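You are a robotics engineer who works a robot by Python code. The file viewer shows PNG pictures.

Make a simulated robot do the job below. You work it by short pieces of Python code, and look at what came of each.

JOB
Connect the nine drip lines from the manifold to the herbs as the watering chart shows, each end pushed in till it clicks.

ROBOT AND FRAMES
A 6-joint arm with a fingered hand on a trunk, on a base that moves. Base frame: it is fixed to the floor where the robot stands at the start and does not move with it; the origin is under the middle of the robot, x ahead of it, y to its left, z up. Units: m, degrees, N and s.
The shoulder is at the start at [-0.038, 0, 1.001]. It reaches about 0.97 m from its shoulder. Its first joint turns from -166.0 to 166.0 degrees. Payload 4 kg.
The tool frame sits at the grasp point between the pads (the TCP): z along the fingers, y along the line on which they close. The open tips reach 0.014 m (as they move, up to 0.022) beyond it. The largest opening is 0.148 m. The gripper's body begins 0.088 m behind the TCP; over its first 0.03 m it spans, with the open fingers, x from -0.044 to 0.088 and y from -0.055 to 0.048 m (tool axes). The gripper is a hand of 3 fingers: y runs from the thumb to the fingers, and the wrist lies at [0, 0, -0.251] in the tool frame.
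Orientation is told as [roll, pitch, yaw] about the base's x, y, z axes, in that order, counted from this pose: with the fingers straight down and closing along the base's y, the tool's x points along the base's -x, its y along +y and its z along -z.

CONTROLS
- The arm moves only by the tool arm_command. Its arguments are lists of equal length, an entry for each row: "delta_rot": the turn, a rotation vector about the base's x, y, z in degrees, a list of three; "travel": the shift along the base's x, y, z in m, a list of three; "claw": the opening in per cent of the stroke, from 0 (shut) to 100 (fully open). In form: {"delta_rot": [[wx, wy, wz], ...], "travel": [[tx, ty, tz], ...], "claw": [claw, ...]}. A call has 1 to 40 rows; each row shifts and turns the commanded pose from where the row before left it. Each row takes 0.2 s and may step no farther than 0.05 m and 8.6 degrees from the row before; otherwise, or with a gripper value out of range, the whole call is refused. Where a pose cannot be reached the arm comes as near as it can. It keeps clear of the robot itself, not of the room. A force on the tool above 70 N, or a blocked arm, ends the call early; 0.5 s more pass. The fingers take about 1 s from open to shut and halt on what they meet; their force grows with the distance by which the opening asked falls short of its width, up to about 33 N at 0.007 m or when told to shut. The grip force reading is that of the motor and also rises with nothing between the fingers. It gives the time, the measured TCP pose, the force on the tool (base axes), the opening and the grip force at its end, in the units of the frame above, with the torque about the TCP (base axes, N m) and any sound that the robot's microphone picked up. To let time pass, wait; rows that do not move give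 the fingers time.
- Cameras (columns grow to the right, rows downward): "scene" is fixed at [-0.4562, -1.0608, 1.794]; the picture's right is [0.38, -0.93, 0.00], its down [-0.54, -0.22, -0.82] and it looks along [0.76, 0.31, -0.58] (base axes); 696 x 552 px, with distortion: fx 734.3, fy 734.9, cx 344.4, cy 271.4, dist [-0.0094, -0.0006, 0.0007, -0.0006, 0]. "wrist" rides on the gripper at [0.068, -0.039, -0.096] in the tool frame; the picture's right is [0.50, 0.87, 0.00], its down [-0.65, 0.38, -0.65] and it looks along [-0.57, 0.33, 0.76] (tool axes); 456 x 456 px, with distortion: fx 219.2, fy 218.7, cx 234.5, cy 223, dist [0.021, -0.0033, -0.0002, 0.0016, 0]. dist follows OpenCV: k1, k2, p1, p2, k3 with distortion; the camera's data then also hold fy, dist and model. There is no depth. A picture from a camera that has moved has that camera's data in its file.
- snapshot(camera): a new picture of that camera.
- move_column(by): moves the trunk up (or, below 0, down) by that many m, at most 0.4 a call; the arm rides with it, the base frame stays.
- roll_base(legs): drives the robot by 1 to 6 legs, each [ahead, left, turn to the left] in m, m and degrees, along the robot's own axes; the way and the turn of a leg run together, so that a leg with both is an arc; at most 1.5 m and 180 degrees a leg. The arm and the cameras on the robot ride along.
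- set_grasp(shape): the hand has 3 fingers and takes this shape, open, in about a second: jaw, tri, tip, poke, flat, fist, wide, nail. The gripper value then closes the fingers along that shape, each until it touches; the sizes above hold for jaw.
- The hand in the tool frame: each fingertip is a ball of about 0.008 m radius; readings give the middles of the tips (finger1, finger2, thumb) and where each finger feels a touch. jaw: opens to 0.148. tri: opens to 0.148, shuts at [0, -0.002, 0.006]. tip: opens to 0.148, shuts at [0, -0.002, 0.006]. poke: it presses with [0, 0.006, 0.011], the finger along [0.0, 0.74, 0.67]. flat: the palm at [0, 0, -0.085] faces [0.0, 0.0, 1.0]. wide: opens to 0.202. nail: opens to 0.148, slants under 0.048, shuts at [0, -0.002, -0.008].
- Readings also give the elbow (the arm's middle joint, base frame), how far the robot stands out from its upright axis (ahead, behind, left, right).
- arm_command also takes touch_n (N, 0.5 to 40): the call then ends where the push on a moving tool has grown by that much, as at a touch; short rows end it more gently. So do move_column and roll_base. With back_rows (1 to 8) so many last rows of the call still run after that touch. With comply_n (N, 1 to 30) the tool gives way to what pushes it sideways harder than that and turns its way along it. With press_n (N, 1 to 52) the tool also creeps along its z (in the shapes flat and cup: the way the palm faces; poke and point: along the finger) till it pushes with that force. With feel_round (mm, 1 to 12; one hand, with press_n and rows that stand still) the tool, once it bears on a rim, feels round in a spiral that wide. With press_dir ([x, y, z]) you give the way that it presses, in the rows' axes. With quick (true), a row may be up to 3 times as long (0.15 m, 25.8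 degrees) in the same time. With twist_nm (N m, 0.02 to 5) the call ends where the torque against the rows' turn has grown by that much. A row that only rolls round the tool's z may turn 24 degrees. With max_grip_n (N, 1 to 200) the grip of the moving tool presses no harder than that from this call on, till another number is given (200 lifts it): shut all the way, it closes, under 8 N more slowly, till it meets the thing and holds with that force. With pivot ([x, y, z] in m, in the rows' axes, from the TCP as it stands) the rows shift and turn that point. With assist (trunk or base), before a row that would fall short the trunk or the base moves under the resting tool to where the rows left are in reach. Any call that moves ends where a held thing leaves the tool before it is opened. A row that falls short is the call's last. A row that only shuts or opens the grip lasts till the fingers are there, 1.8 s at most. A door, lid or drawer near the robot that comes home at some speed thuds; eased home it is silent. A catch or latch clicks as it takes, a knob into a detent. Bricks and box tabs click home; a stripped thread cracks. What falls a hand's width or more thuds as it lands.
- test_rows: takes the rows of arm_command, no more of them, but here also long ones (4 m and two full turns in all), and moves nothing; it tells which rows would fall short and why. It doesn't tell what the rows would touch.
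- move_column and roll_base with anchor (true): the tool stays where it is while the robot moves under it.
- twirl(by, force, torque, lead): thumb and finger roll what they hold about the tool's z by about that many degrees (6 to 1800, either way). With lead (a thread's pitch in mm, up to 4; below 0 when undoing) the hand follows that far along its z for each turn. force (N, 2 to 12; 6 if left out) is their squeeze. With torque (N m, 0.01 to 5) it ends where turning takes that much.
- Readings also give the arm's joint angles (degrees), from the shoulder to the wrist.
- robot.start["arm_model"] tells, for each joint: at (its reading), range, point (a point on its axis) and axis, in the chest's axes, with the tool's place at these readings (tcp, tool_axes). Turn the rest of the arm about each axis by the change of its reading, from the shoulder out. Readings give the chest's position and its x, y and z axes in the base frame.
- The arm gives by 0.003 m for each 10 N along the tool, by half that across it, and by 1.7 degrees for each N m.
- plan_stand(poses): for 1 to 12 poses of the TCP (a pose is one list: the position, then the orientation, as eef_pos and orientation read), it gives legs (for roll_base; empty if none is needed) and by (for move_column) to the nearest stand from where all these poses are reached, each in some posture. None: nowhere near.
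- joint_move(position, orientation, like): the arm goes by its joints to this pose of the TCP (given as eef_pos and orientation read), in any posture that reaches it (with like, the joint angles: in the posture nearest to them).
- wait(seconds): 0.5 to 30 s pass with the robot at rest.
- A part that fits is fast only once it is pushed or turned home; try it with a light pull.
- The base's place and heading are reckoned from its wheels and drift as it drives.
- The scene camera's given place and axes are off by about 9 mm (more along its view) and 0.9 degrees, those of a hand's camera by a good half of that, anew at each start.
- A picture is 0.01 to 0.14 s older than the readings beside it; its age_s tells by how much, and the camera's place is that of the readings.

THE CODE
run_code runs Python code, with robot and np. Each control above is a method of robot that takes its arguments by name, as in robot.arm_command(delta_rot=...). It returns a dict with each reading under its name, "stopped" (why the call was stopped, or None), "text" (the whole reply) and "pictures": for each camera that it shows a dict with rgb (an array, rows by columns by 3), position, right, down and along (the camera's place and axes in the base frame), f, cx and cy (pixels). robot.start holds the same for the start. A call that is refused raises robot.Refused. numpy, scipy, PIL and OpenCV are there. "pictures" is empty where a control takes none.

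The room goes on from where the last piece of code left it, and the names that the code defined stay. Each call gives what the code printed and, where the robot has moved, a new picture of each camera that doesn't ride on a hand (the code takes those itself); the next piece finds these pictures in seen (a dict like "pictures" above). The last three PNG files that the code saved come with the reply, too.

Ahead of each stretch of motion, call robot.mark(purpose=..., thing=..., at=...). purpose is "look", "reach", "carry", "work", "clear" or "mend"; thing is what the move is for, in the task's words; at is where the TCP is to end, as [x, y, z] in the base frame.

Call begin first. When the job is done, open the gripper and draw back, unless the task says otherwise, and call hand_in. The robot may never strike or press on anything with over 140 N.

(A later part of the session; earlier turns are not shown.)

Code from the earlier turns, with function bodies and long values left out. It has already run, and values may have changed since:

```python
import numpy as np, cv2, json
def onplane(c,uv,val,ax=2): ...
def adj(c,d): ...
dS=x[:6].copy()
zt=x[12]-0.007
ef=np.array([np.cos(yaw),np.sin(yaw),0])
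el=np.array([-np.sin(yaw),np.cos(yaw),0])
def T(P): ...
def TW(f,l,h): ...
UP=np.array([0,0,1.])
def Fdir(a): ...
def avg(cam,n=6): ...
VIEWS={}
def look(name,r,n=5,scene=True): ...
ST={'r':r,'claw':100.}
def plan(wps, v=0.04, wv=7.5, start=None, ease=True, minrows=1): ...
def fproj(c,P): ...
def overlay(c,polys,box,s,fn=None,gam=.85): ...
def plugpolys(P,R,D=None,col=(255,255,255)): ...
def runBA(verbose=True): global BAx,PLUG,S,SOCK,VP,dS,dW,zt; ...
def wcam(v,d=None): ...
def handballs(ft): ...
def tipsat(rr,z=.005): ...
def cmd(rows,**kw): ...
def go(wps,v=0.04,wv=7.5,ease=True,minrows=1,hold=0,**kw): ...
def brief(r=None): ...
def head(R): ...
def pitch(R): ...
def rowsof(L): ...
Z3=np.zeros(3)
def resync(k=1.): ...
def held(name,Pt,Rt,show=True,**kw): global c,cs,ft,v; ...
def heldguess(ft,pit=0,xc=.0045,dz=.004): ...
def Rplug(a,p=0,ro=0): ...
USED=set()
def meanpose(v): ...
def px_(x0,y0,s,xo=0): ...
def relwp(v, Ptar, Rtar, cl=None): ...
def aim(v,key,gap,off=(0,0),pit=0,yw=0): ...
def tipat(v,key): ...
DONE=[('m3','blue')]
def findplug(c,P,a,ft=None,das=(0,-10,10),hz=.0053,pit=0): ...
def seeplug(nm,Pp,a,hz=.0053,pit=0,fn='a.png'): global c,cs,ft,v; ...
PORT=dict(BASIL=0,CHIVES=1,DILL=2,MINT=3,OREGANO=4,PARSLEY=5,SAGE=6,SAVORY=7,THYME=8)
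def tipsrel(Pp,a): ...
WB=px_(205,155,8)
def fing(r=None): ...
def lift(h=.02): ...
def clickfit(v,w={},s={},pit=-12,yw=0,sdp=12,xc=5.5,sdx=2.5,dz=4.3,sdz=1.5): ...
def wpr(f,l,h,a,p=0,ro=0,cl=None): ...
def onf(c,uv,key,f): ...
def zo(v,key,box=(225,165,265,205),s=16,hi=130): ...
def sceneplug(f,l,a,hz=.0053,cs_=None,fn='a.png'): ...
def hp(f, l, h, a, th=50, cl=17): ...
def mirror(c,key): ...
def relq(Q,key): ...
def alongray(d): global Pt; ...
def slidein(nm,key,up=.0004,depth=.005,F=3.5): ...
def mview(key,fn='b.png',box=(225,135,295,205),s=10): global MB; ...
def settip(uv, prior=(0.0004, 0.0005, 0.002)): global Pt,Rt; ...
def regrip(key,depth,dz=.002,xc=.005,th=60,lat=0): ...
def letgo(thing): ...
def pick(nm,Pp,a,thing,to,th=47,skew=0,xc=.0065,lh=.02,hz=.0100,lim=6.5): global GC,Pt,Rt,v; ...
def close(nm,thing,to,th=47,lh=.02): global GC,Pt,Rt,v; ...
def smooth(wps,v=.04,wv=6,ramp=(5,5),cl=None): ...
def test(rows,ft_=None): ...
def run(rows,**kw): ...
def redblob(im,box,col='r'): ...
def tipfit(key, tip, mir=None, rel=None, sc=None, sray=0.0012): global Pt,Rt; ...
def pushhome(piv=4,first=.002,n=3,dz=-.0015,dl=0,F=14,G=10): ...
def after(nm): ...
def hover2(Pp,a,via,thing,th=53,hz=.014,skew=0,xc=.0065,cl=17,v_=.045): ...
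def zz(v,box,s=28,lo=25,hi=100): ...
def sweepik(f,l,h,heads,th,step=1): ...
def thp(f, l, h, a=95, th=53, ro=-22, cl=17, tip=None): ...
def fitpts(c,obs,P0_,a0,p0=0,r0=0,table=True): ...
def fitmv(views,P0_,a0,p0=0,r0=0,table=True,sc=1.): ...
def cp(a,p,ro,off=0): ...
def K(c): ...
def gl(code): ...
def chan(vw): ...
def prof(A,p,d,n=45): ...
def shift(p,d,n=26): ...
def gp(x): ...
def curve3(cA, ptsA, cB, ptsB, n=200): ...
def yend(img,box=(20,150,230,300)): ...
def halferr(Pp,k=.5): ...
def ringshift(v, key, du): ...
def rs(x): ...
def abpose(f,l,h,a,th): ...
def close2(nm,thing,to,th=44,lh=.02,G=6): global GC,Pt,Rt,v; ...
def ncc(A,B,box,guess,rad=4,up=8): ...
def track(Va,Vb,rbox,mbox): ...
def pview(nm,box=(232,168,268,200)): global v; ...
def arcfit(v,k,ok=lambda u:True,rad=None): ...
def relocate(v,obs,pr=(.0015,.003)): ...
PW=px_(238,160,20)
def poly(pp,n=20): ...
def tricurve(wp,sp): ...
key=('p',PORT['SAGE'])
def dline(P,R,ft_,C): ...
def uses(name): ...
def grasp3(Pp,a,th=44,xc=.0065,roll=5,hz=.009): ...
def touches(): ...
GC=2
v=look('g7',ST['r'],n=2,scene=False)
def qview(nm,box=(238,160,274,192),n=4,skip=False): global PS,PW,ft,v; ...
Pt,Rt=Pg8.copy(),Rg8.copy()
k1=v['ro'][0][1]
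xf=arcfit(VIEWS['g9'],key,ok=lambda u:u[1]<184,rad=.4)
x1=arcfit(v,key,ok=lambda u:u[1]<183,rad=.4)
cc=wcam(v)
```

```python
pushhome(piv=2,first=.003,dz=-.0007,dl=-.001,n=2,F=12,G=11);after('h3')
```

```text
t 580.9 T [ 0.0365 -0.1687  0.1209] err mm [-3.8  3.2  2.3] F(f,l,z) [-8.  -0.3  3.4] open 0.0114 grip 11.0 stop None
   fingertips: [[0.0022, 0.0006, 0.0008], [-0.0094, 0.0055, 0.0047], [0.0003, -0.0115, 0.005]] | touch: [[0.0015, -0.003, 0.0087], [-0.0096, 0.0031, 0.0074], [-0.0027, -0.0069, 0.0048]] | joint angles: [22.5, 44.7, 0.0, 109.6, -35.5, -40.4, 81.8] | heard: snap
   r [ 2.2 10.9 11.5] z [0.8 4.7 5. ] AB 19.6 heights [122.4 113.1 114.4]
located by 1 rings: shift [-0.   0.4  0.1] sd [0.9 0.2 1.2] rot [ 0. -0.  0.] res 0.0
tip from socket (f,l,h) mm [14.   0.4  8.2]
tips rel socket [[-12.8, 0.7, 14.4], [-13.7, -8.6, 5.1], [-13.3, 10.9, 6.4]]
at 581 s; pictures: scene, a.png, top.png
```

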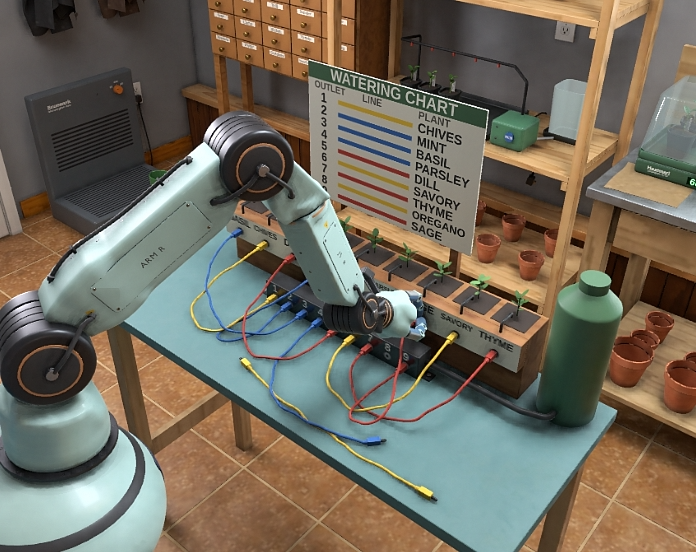

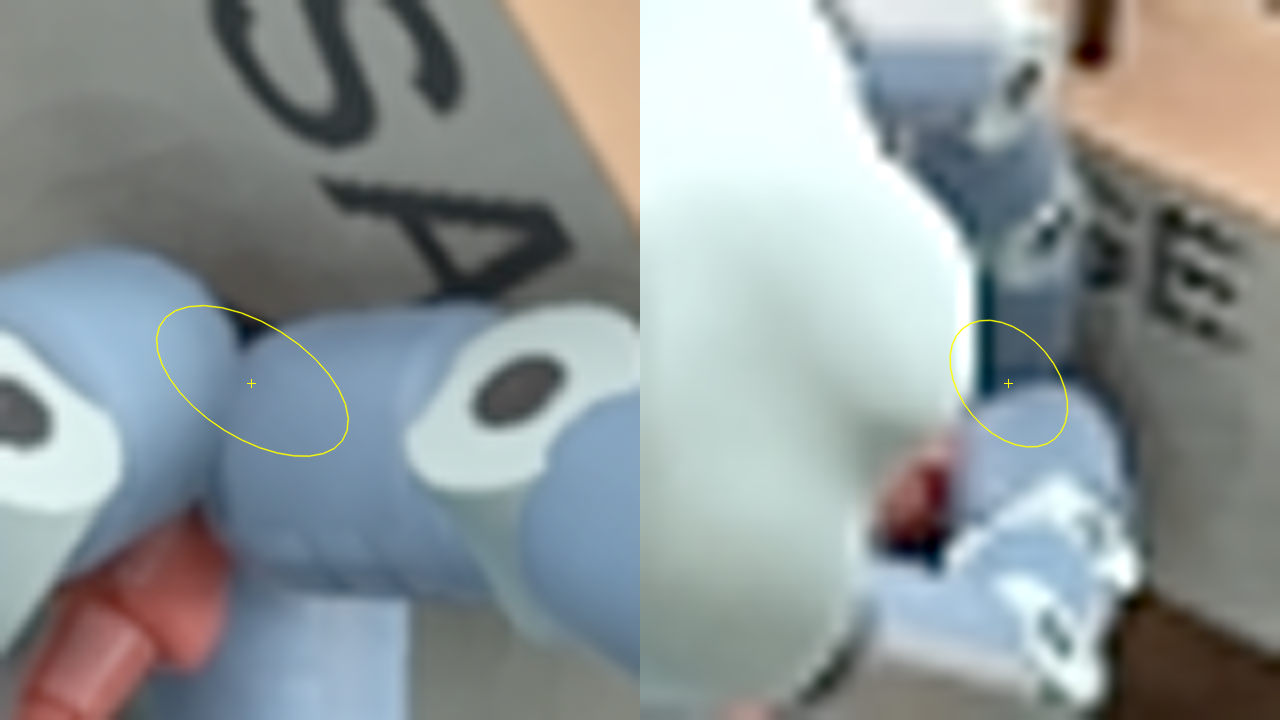

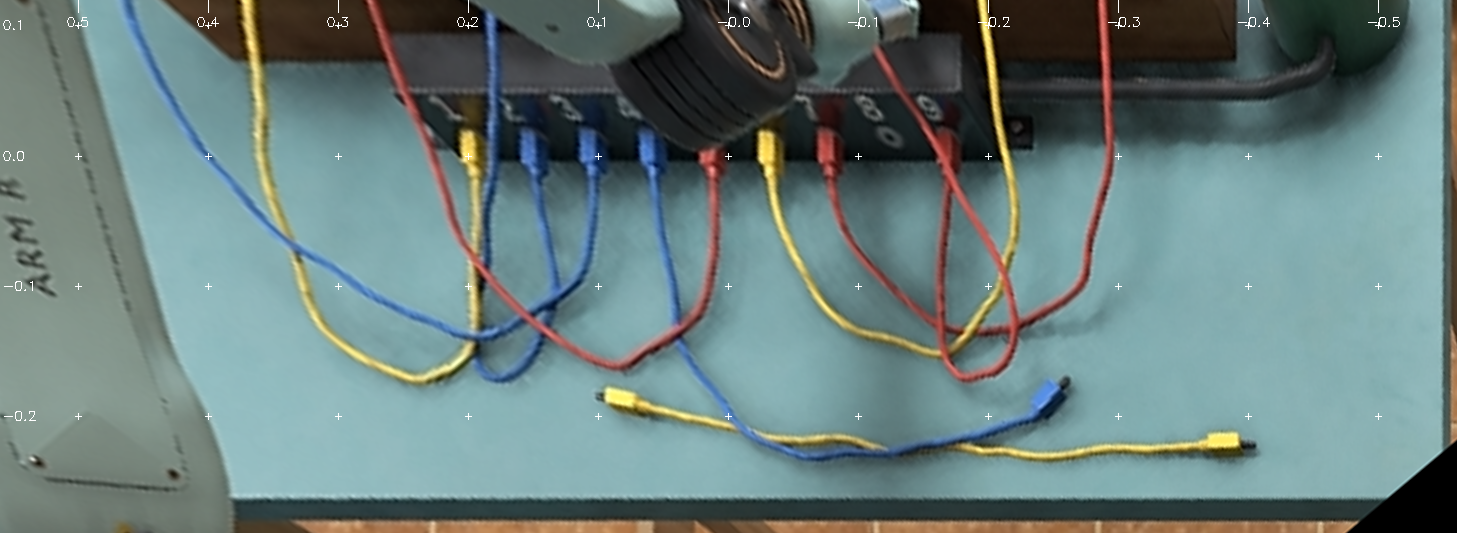

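```python
USED.add(key);DONE.append('SAGE')
v['s']=avg('scene',8)
Pp,a=sceneplug(-.185,-.247,-42,cs_=adj(v['s'],dS));print(T(Pp),a)
```

```text
plug [-0.1875 -0.2457  0.0053] head -44.2 e 10.6
[-0.1875 -0.2457  0.0053] -44.2381877795877
at 581 s; pictures: a.png
```

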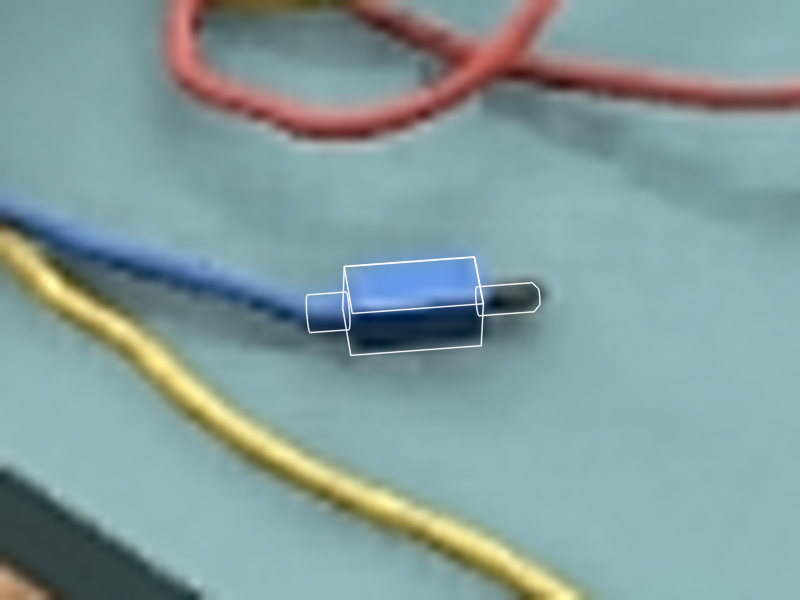

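```python
Pp=Pp+el*.001;key=('p',PORT['PARSLEY']);thing='blue line 4 end for PARSLEY'
letgo('red line 9 end in SAGE')
ok=hover2(Pp,a,[hp(-.015,-.17,.14,0,50),hp(-.13,-.22,.125,-28,45)],thing,th=44,v_=.04)
if ok: Pp,a=seeplug('i0',Pp,a);tipsrel(Pp,a)
```

```text
t 582.4 T [ 0.0222 -0.1694  0.1186] err mm [-0.5  1.5 -0. ] F(f,l,z) [ 0.7  0.  -0.5] open 0.022 grip 0.2 stop None
   fingertips: [[0.0107, 0.0055, 0.0026], [-0.0157, 0.0086, 0.0048], [-0.0006, -0.0176, 0.005]] | joint angles: [23.4, 44.0, 0.0, 112.2, -35.3, -42.2, 80.5]
   r [12.  17.9 17.6] z [2.6 4.8 5. ] AB 30.2 heights [127.3 107.  109.3]
rows 11 min [ 23.  29.   0. 114. -40. -49.  63.] max [ 25.  46.   0. 139.  17. -31.  82.] step 10.7 {'planter': (15.2, 'f12', 1), 'plants': (23.6, 'f12', 1), 'table': (13.5, 'f22', 11)}
every row is in reach
t 585.1 T [-0.1893 -0.2412  0.0342] err mm [1.1 1.6 0.5] F(f,l,z) [ 0.7 -0.5  0.5] open 0.0247 grip 0.1 stop None
   fingertips: [[0.0178, 0.0116, 0.006], [-0.0165, 0.0102, 0.0061], [-0.0003, -0.0195, 0.0057]] | joint angles: [22.9, 45.3, 0.0, 135.7, 16.6, -49.3, 67.2]
   r [21.2 19.4 19.5] z [6.  6.1 5.7] AB 33.8 heights [44.6 23.1 23.5]
plug [-0.1877 -0.246   0.0053] head -42.2 e 6.5 shift [-0.2 -1.3  0. ]
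tips rel plug [[15.0, -0.5, 39.1], [-7.4, -15.0, 17.6], [-6.8, 18.8, 17.9]]
at 585 s; pictures: scene, a.png
```

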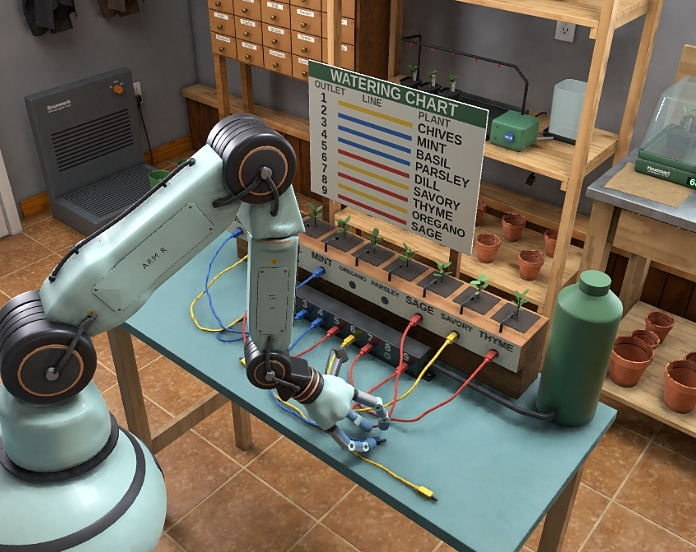

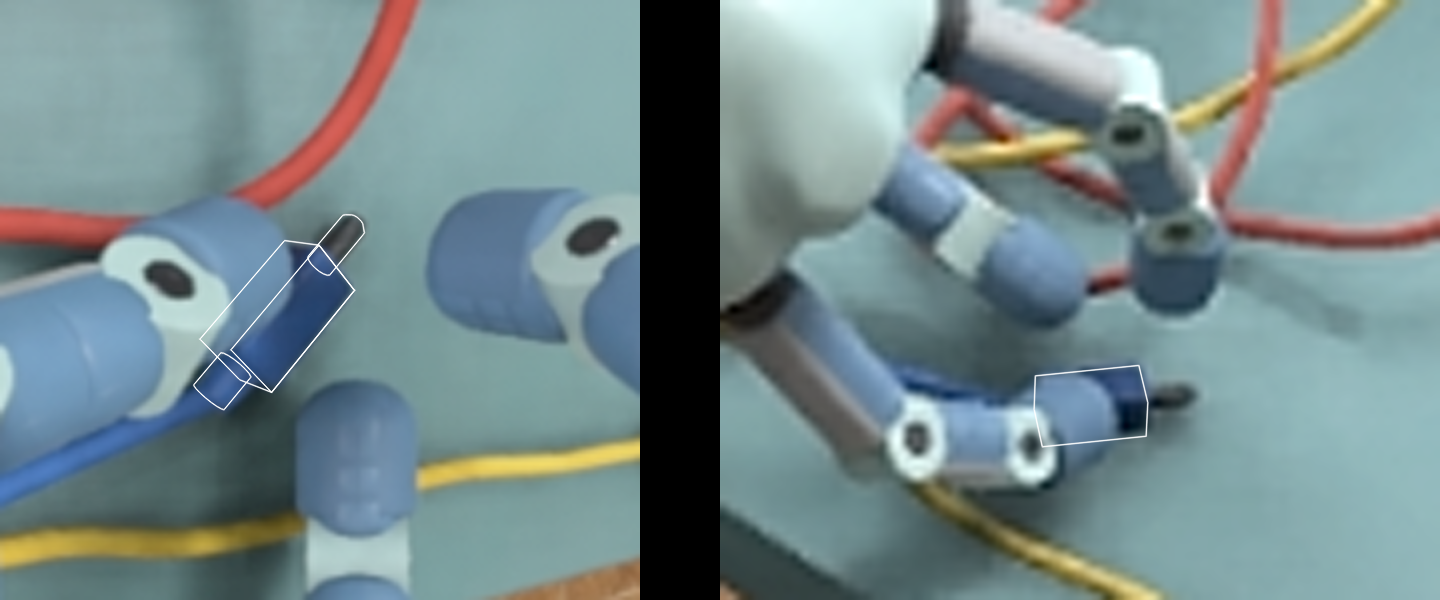

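```python
cw=wcam(v);cs5=adj(v['s'],dS);u=fproj(cs5,Pp)[0].astype(int);A=px_(150,130,4);Bs=px_(u[0]-45,u[1]-50,8,720)
rl=tricurve([(255,193),(300,168),(340,130),(375,70),(400,10)],[(1000,290),(1090,285),(1130,275),(1190,245),(1220,200),(1255,120),(1272,50),(1270,0)])
print(((np.array([TW(*x) for x in rl])-Pp)@Rplug(a)*1e3).round(1))
for h_ in(.012,.018,.024): print(h_,[((onplane(cw,np.array(A(*p)),zt+h_)-Pp)@Rplug(a)*1e3).round(0).tolist() for p in[(0,225),(130,230),(255,193)]])
Pg,Rg=grasp3(Pp,a,44,.0065,2.5,.0105);Bb,nm_=handballs(tipsat(.017));qq=(Pg+Bb[:,:3]@Rg.T-Pp)@Rplug(a)*1e3
print([qq[i].round(0).tolist() for i,n_ in enumerate(nm_) if n_ in('th1','th2')])
```

```text
[-0.168 -0.232  0.019] 0.1
[-0.164 -0.237  0.022] 0.1
[-0.158 -0.242  0.025] 0.2
[-0.149 -0.245  0.028] 0.1
[-0.141 -0.245  0.032] 0.1
[[ 5.4 23.7 13.3]
 [12.1 22.4 16.5]
 [19.6 23.  19.4]
 [28.  26.5 22.6]
 [33.8 31.5 26.8]]
0.012 [[-23.0, 45.0, 7.0], [-11.0, 31.0, 7.0], [8.0, 21.0, 7.0]]
0.018 [[-24.0, 46.0, 13.0], [-12.0, 33.0, 13.0], [6.0, 23.0, 13.0]]
0.024 [[-25.0, 47.0, 19.0], [-14.0, 36.0, 19.0], [3.0, 26.0, 19.0]]
[[-47.0, 41.0, 29.0], [-42.0, 38.0, 26.0], [-37.0, 35.0, 24.0], [-32.0, 32.0, 21.0], [-27.0, 29.0, 18.0], [-22.0, 26.0, 16.0], [-22.0, 26.0, 16.0], [-19.0, 23.0, 14.0], [-15.0, 21.0, 12.0], [-11.0, 18.0, 10.0], [-8.0, 16.0, 8.0], [-4.0, 14.0, 6.0]]
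at 585 s; pictures: none, as the robot has not moved
```

```python
def seat3(nm,Pp,a,th=44,xc=.0060,roll=2.5,hz=.0088,cl=12.9):
    global v,GC
    resync();GC=2
    Pg,Rg=grasp3(Pp,a,th,xc,roll,hz);w=relwp(v,Pg,Rg)
    rows=plan([(w[0]+UP*.010,w[1],None),(w[0]+UP*.004,w[1],None)],.006,3,start=ST['cmd'],ease=False)
    for d_ in(.002,.002,0): rows['travel'].append([0,0,-d_]);rows['delta_rot'].append([0,0,0]);rows['claw'].append(cl)
    r=cmd(rows,max_grip_n=12);brief();fing()
    v=look(nm,ST['r'],n=2,scene=False)
def close3(nm,thing,to,th=44,adj_=Z3,lh=.02,dn=.0022):
    global v,Pt,Rt
    r=cmd(rowsof([(adj_-UP*.0006,ST['claw'])]+[(-UP*dn/3,GC)]*3+[(Z3,GC)]*2),max_grip_n=6);brief();fing()
    robot.mark(purpose='carry',thing=thing,at=list(SOCK[to]-ef*.03+UP*.01))
    r=lift(lh)
    Pt,Rt=heldguess(r['fingertips'],47-th,.006,.0048);Pt,Rt=held(nm+'b',Pt,Rt,sp=(.002,.001,.001),sr=(.05,.3,.1))
seat3('i1',halferr(Pp),a)
Pp,a,e=findplug(wcam(v),Pp,a,np.array(ST['r']['fingertips']),das=(0,));tipsrel(Pp,a);overlay(wcam(v),plugpolys(Pp,Rplug(a)),(170,150,300,270),6,'a.png');
```

```text
t 586.7 T [-0.1908 -0.2434  0.0206] err mm [-0.2  0.2  1.5] F(f,l,z) [0.1 0.1 1.6] open 0.0191 grip 0.1 stop None
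   fingertips: [[0.0153, 0.0083, 0.0043], [-0.0136, 0.0075, 0.005], [-0.0007, -0.016, 0.0058]] | touch: [-, [-0.021, 0.0062, 0.0107], [-0.005, -0.018, 0.0147]] | joint angles: [25.4, 48.2, 0.0, 135.2, 9.7, -51.8, 70.2]
   r [17.4 15.5 16. ] z [4.3 5.  5.8] AB 26.8 heights [29.6 10.7 11.3]
tips rel plug [[11.9, -0.4, 23.7], [-6.3, -12.5, 4.7], [-5.3, 14.3, 5.3]]
at 587 s; pictures: scene, a.png
```

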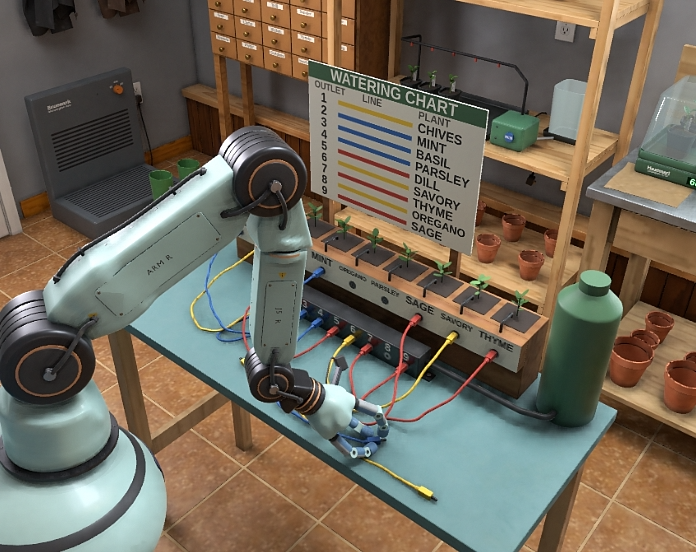

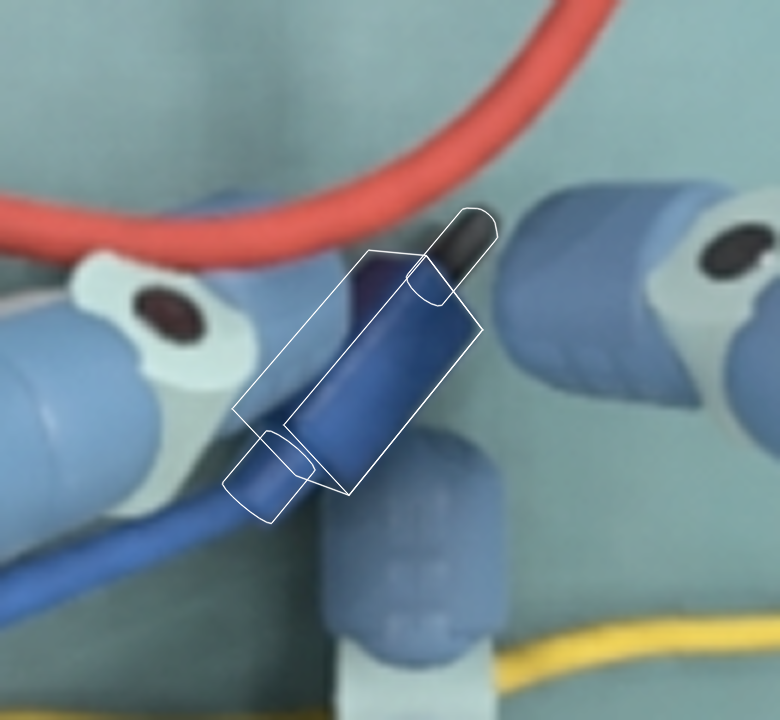

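```python
r=cmd(rowsof([(-UP*.0009-Fdir(a+90)*.0004,ST['claw'])]+[(-UP*.0008,GC)]*3+[(Z3,GC)]*2),max_grip_n=6);brief();fing()
robot.mark(purpose='carry',thing=thing,at=list(SOCK[key]-ef*.03+UP*.01))
aw=-Fdir(a+90)*.8-Fdir(a)*.6
r=cmd(rowsof([(UP*.002,GC),(UP*.003,GC),(UP*.006+aw*.003,GC),(UP*.005+aw*.01,GC),(UP*.004+aw*.012,GC),(UP*.002+aw*.005,GC)]));brief();fing()
Pt,Rt=heldguess(r['fingertips'],3,.006,.0048);Pt,Rt=held('i2b',Pt,Rt,sp=(.002,.001,.001),sr=(.05,.3,.1))
overlay(wcam(v),[],(100,100,356,356),3,'b.png');
```

```text
t 588.1 T [-0.189  -0.2422  0.0181] err mm [2.1 1.  2.3] F(f,l,z) [1.2 1.2 6.2] open 0.0111 grip 6.2 stop None
   fingertips: [[0.0071, 0.0041, 0.0031], [-0.01, 0.0096, 0.0059], [-0.0002, -0.0119, 0.0054]] | touch: [[0.0018, 0.0065, 0.0117], [-0.0081, 0.0044, 0.0066], [-0.003, -0.0092, 0.009]] | joint angles: [25.3, 48.6, 0.0, 135.1, 9.6, -52.4, 70.4]
   r [ 8.2 13.9 11.9] z [3.1 5.9 5.4] AB 23.6 heights [21.6 10.4 10.6]
t 589.6 T [-0.2217 -0.2493  0.0371] err mm [-1.3  1.4 -0.7] F(f,l,z) [-0.1 -0.1 -0.4] open 0.0093 grip 3.1 stop None
   fingertips: [[0.0072, 0.0052, 0.0033], [-0.0115, 0.0085, 0.0064], [-0.0006, -0.0137, 0.0062]] | touch: [-, [-0.0072, 0.0042, 0.0062], [-0.0032, -0.0079, 0.0058]] | joint angles: [29.3, 45.3, 0.0, 140.3, 5.8, -54.2, 70.2]
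   r [ 8.8 14.3 13.7] z [3.3 6.4 6.2] AB 24.7 heights [40.8 27.8 28.2]
fit e 10.4 [-0.2973  0.2987] in hand [ 7.9 -1.3 -2.3] rpy [-3.  -3.3  3.1] tips [  3.9  -1.3  16.8  -5.1 -12.1   3.7  -5.   12.7   4.4]
held at [-0.2172 -0.253   0.024 ] head -38.9 pitch 0.4 roll -0.7
at 590 s; pictures: scene, a.png, b.png
```

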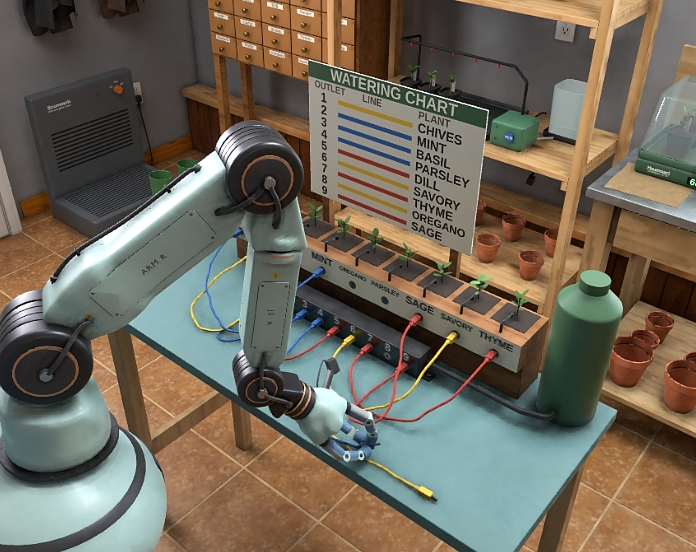

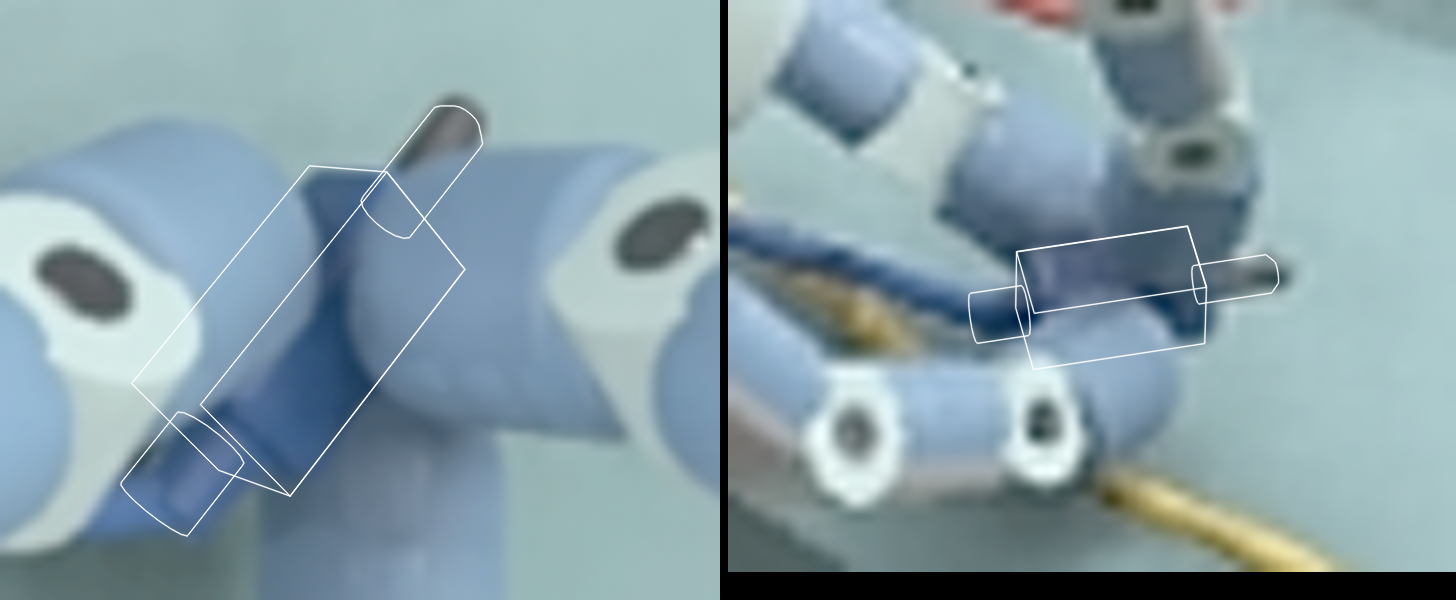

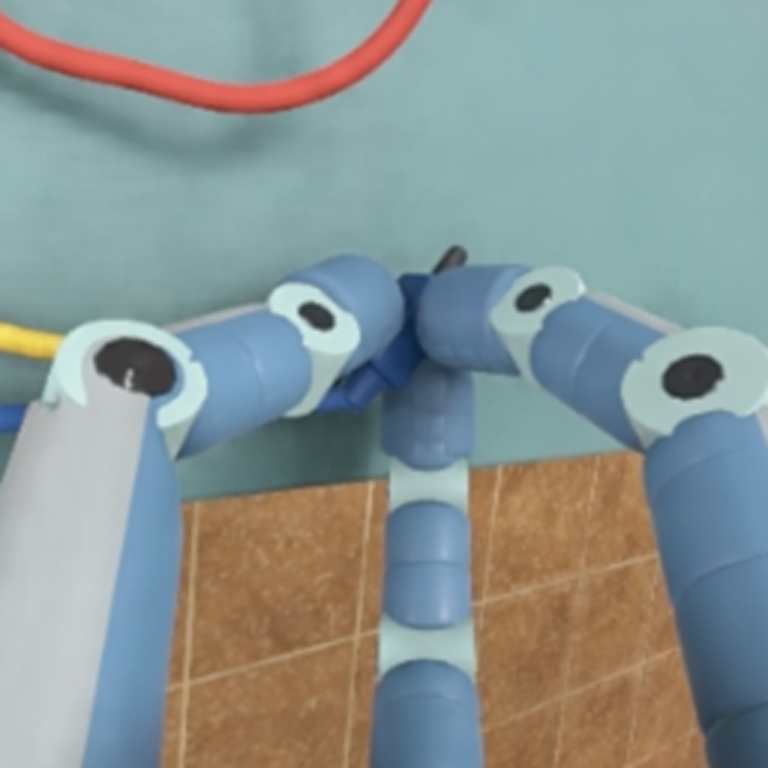

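```python
resync();Pg8,Rg8=Pt.copy(),Rt.copy();S_=T(SOCK[key])
rows=smooth([wpr(-.20,-.25,.06,-34,1),wpr(-.125,-.18,.115,-18,1),wpr(-.06,-.085,.115,-3,1),wpr(-.015,S_[1]+.001,S_[2]+.001,0,1),wpr(S_[0]-.032,S_[1],S_[2],0,1)],.028,cl=GC)
if test(rows):
    run(rows,max_grip_n=6.5);qview('i3')
```

```text
rows 17 min [ 11.  29.   0. 115. -24. -54.  70.] max [ 30.  45.   0. 141.   5. -23.  80.] step 5.0 {'table': (22.7, 'f22', 1), 'planter': (18.8, 'f11', 17)}
every row is in reach
t 593.3 T [ 0.0168 -0.0862  0.1198] err mm [ 1.3 -2.3 -0.8] F(f,l,z) [-0.1  0.3 -0.2] open 0.0092 grip 3.6 stop None
   fingertips: [[0.0072, 0.0052, 0.0033], [-0.0107, 0.009, 0.0056], [-0.0002, -0.0124, 0.0062]] | touch: [-, [-0.0076, 0.0044, 0.0065], [-0.0026, -0.007, 0.0067]] | joint angles: [11.7, 37.3, 0.0, 114.2, -24.9, -22.9, 80.9]
   r [ 8.8 14.  12.4] z [3.3 5.6 6.2] AB 23.8 heights [123.5 111.6 111.7]
located by 2 rings: shift [-0.4 -0.7  0.6] sd [0.2 0.2 0.3] rot [ 0.01 -0.01 -0.02] res 0.1
tip from socket (f,l,h) mm [-8.1 -3.  -0.3]
at 593 s; pictures: scene, a.png, b.png
```

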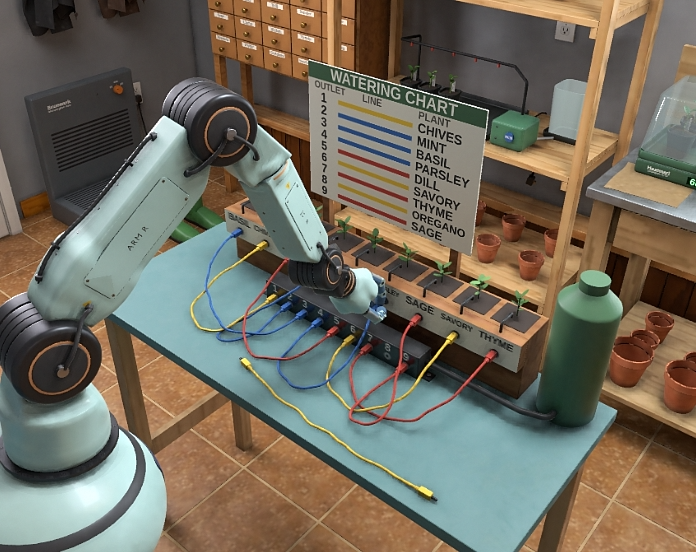

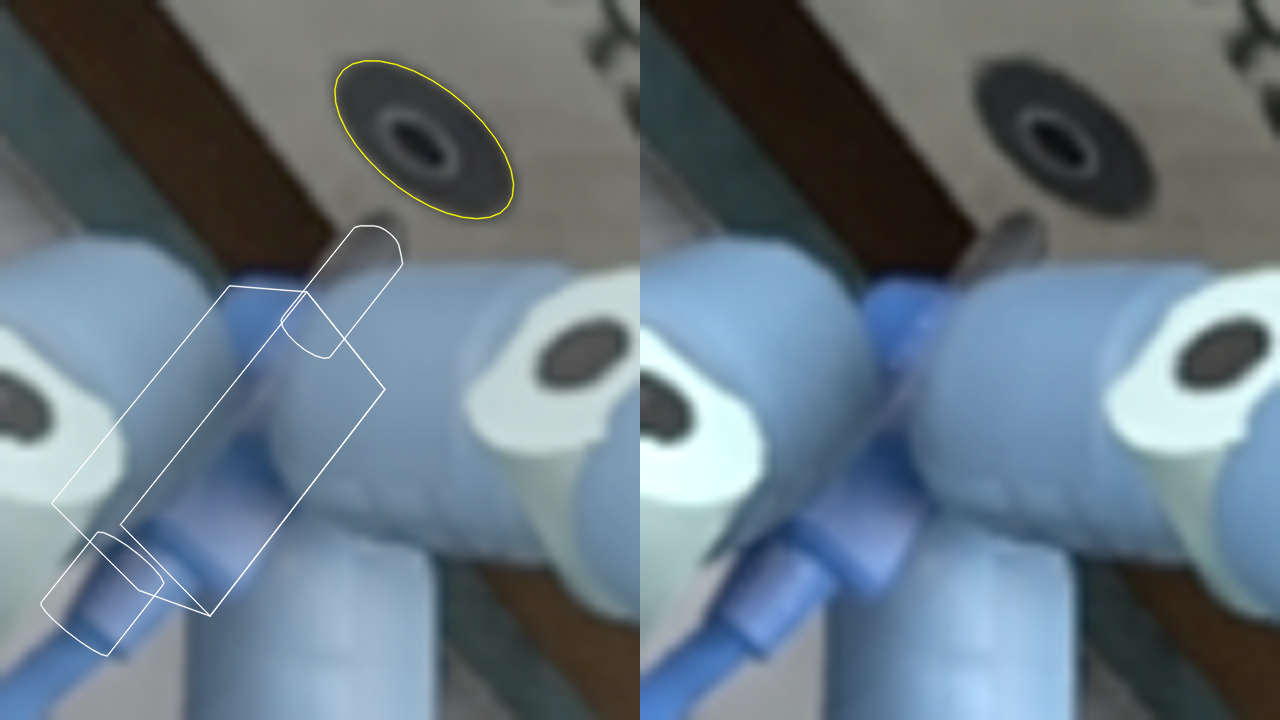

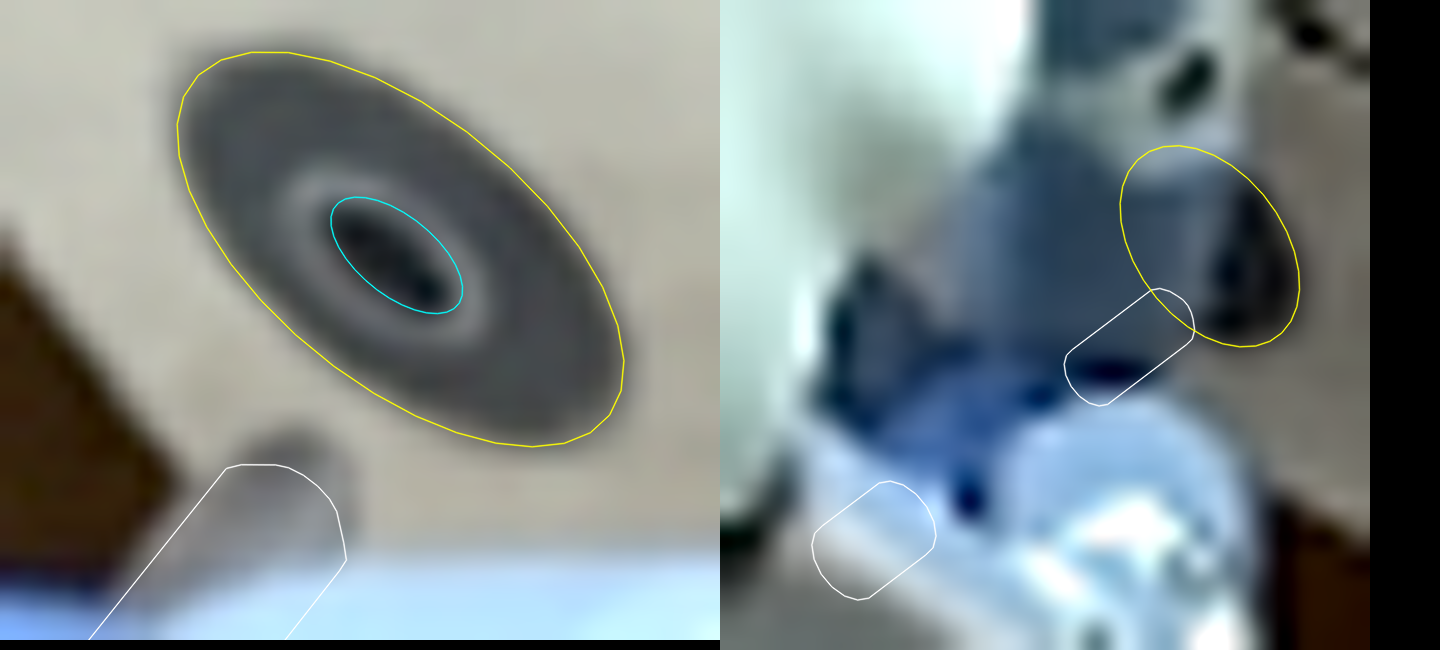

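```python
Pa,Ra=clickfit(v,w=dict(tip=PW(303,480),rel=WB(98,638),rrt=WB(228,595),rlt=WB(160,520),flb=WB(238,278),flt=WB(312,288)),pit=3,xc=6.5,dz=4.2,sdz=.5)[:2]
Pt,Rt=Pa,Ra;tipat(v,key);P,R=meanpose(v);print(head(R@Rt),pitch(R@Rt))
Pt,Rt=Pg8.copy(),Rg8.copy();settip(np.array(PW(303,480)),prior=(.0012,.0005,.001));tipat(v,key);print(head(R@Rt),pitch(R@Rt))
```

```text
xc,lat,dz,yaw,pitch,roll [ 5.7 -0.6  4.2  7.1  3.7 -0.2] res [-0.3  0.4 -0.   1.2  0.1 -0.  -1.   0.5  0.6 -1.5  0.7  0.7 -1.3  0.6  0.7 -0.2  0.9 -0.1]
tip from socket (f,l,h) mm [-6.7 -1.7  0.8]
3.714638230357374 1.377233323314222
tip moved [2.4 0.3 0.1]
tip from socket (f,l,h) mm [-5.8 -2.6 -0.2]
0.4940678344733257 0.9464652308537511
at 593 s; pictures: none, as the robot has not moved
```

```python
w=aim(v,key,.003,pit=2,yw=-1)
robot.mark(purpose='work',thing='blue line 4 end into PARSLEY',at=list(w[0]+ef*.013))
go([(w[0],w[1],GC)],v=.003,wv=3);brief();fing();qview('i4',box=(238,166,274,198))
for b in((228,186,246,200),(212,214,236,236)): print(ncc(VIEWS['i3']['w']['rgb'],v['w']['rgb'],b,np.array([0.,0]),3))
```

```text
t 594.4 T [ 0.0175 -0.0815  0.1205] err mm [-0.  -0.5  0.3] F(f,l,z) [0.3 0.1 0. ] open 0.0092 grip 2.7 stop None
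   fingertips: [[0.0072, 0.0052, 0.0033], [-0.0107, 0.009, 0.0056], [-0.0002, -0.0124, 0.0062]] | touch: [-, [-0.0079, 0.0038, 0.0059], [-0.0018, -0.0074, 0.0064]] | joint angles: [10.7, 37.4, 0.0, 114.7, -19.6, -24.1, 77.4]
   r [ 8.8 14.  12.4] z [3.3 5.6 6.2] AB 23.8 heights [124.4 112.3 112.4]
located by 2 rings: shift [-0.3 -1.6  1.2] sd [0.2 0.2 0.3] rot [ 0.01 -0.01 -0.05] res 0.2
tip from socket (f,l,h) mm [-3.4  0.8  1.5]
(array([-0.125,  0.125]), 0.99)
(array([0.   , 0.125]), 1.0)
at 594 s; pictures: scene, a.png, b.png
```

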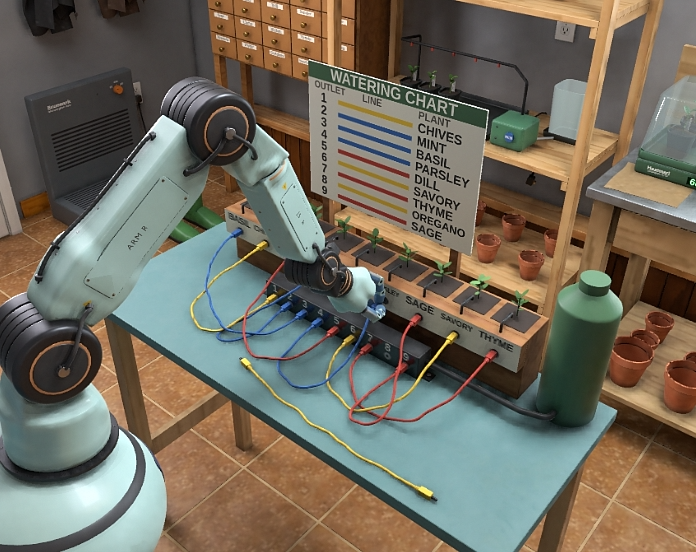

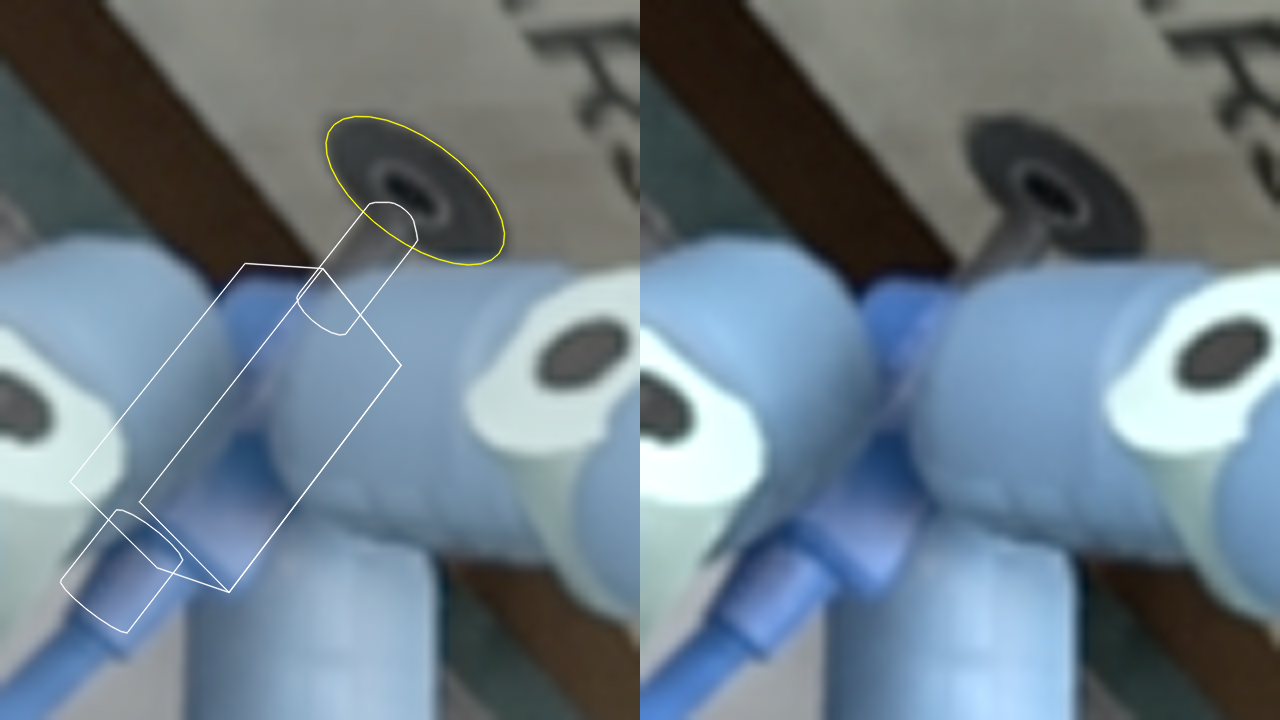

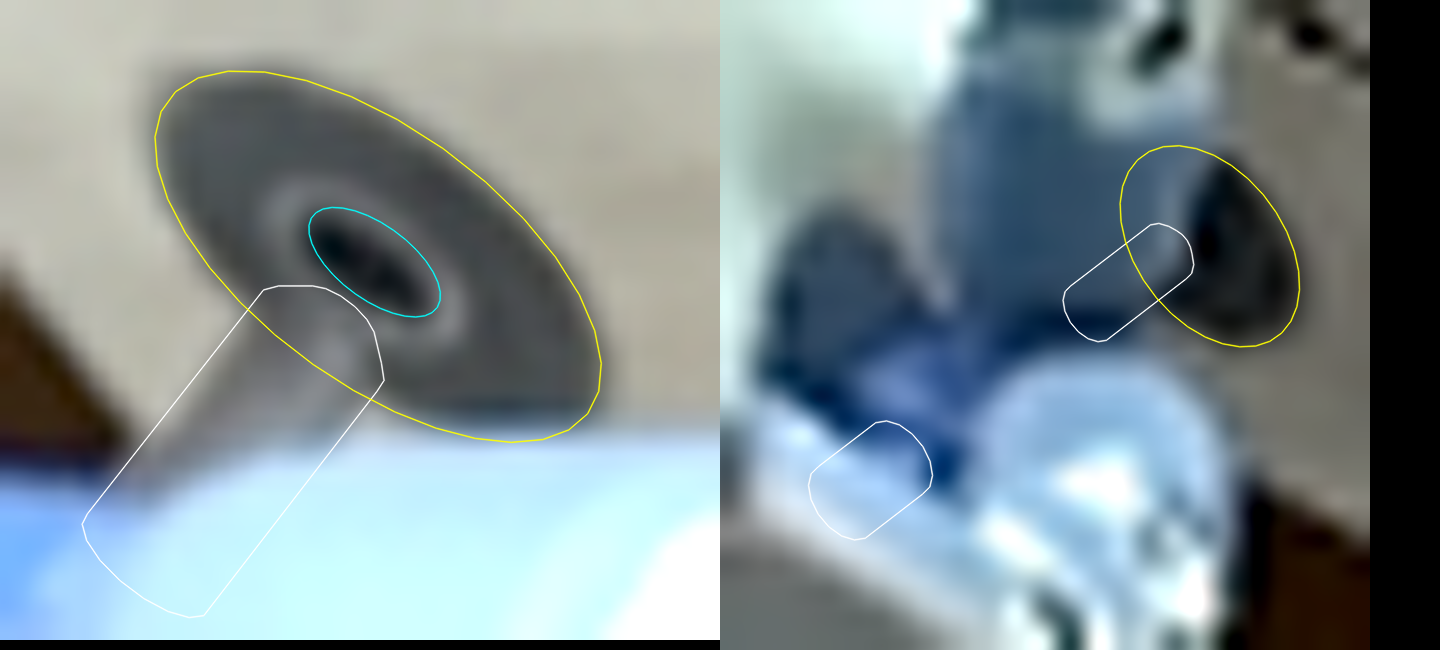

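```python
r=cmd(rowsof([(ef*.0008-el*.0002-UP*.0004,GC),(ef*.0008-el*.0002-UP*.0004,GC)]));brief();fing();qview('i5',box=(238,166,274,198))
print(v['ro'])
```

```text
t 594.9 T [ 0.0196 -0.0822  0.1193] err mm [ 0.4 -0.9 -0.1] F(f,l,z) [-0.1  0.5  0.5] open 0.0092 grip 3.4 stop None
   fingertips: [[0.0072, 0.0052, 0.0033], [-0.0107, 0.009, 0.0056], [-0.0002, -0.0124, 0.0062]] | touch: [-, [-0.0079, 0.0043, 0.0063], [-0.0024, -0.0067, 0.0063]] | joint angles: [10.7, 37.7, 0.0, 114.3, -19.7, -24.0, 77.5]
   r [ 8.8 14.  12.4] z [3.3 5.6 6.2] AB 23.8 heights [123.2 111.1 111.2]
located by 2 rings: shift [-0.5 -1.   1.4] sd [0.2 0.2 0.3] rot [ 0.03 -0.02 -0.06] res 0.3
tip from socket (f,l,h) mm [-2.1  0.5  0.8]
[('i5', ('p', 4), array([155.4471,  48.1795])), ('i5', ('p', 5), array([255.7225, 179.5073]))]
at 595 s; pictures: scene, a.png, b.png
```

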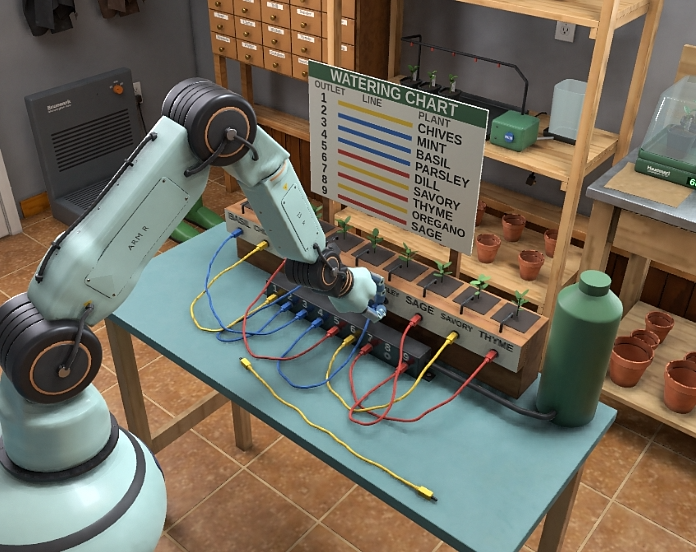

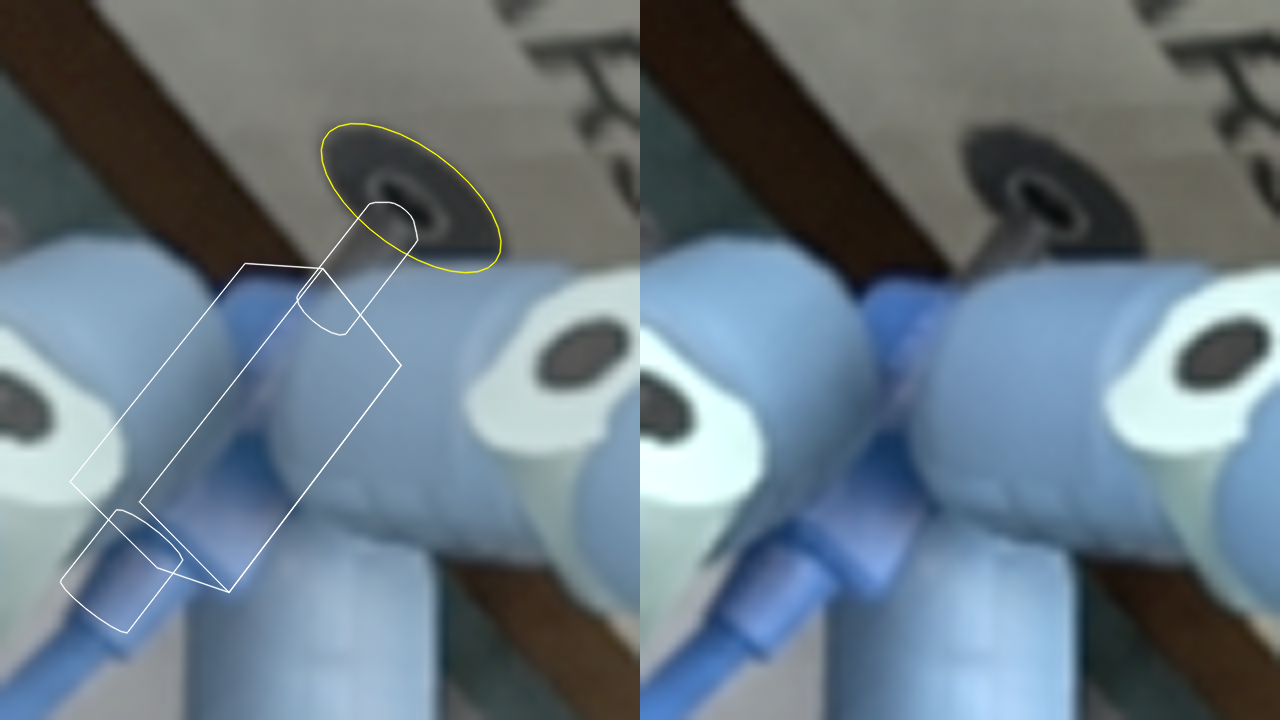

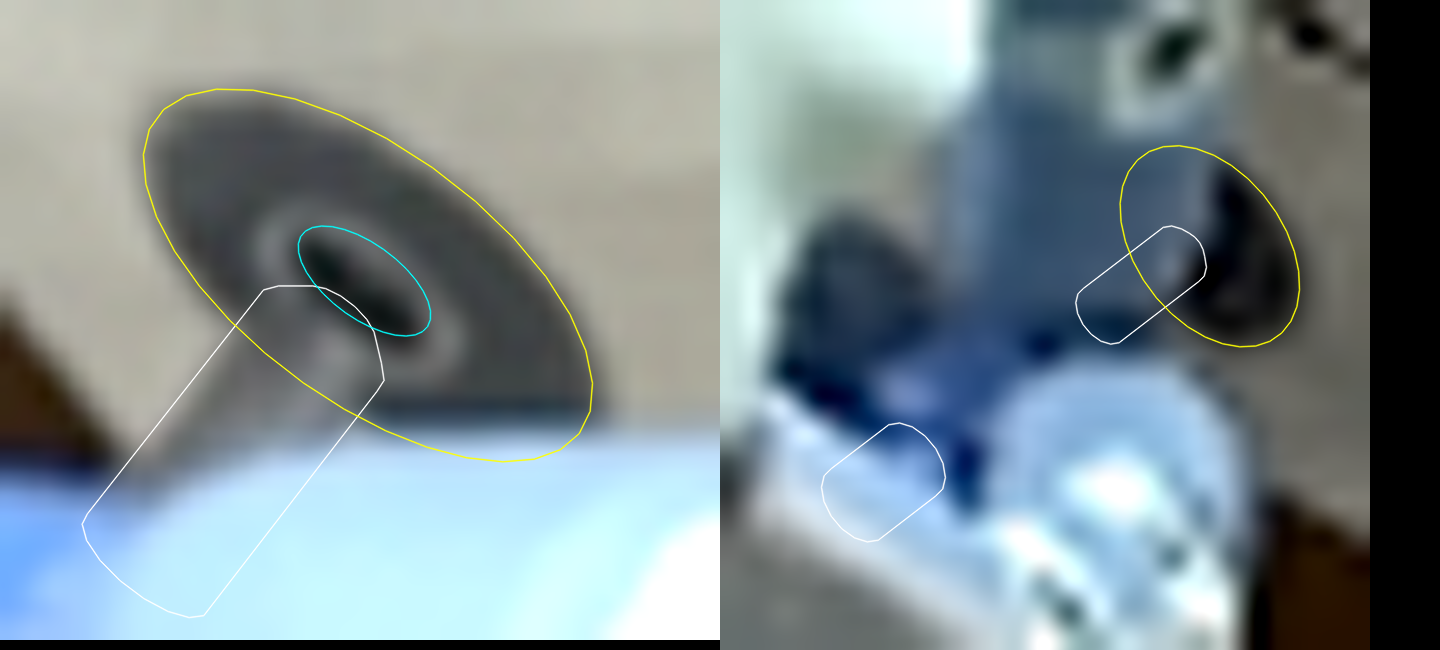

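```python
r=cmd(rowsof([(ef*.0012-el*.0003-UP*.0004,GC),(ef*.0013-UP*.0002,GC),(ef*.0013,GC),(ef*.0013,GC)]),touch_n=3);brief();fing()
qview('i6',box=(236,168,272,200),n=3,skip=True)
for b in((228,186,246,200),(212,214,236,236)): print(ncc(VIEWS['i5']['w']['rgb'],v['w']['rgb'],b,np.array([0.,0]),3))
```

```text
t 596.1 T [ 0.0249 -0.0819  0.1184] err mm [ 0.8 -0.4 -0.4] F(f,l,z) [-0.5  0.3  0.8] open 0.0103 grip 3.2 stop None
   fingertips: [[0.0084, 0.0055, 0.0033], [-0.0107, 0.009, 0.0056], [-0.0002, -0.0124, 0.0062]] | touch: [-, [-0.0084, 0.004, 0.0059], [-0.0016, -0.0071, 0.005]] | joint angles: [10.6, 38.1, 0.0, 113.4, -19.9, -23.5, 77.7]
   r [10.  14.  12.4] z [3.3 5.6 6.2] AB 23.8 heights [123.2 110.2 110.3]
located by 1 rings: shift [-0.1 -1.  -0.2] sd [0.8 0.2 1.3] rot [-0.01  0.   -0.  ] res 0.0
tip from socket (f,l,h) mm [ 2.7  0.6 -0.9]
(array([0.   , 0.625]), 0.91)
(array([-0.625,  0.25 ]), 0.99)
at 596 s; pictures: scene, a.png, b.png
```

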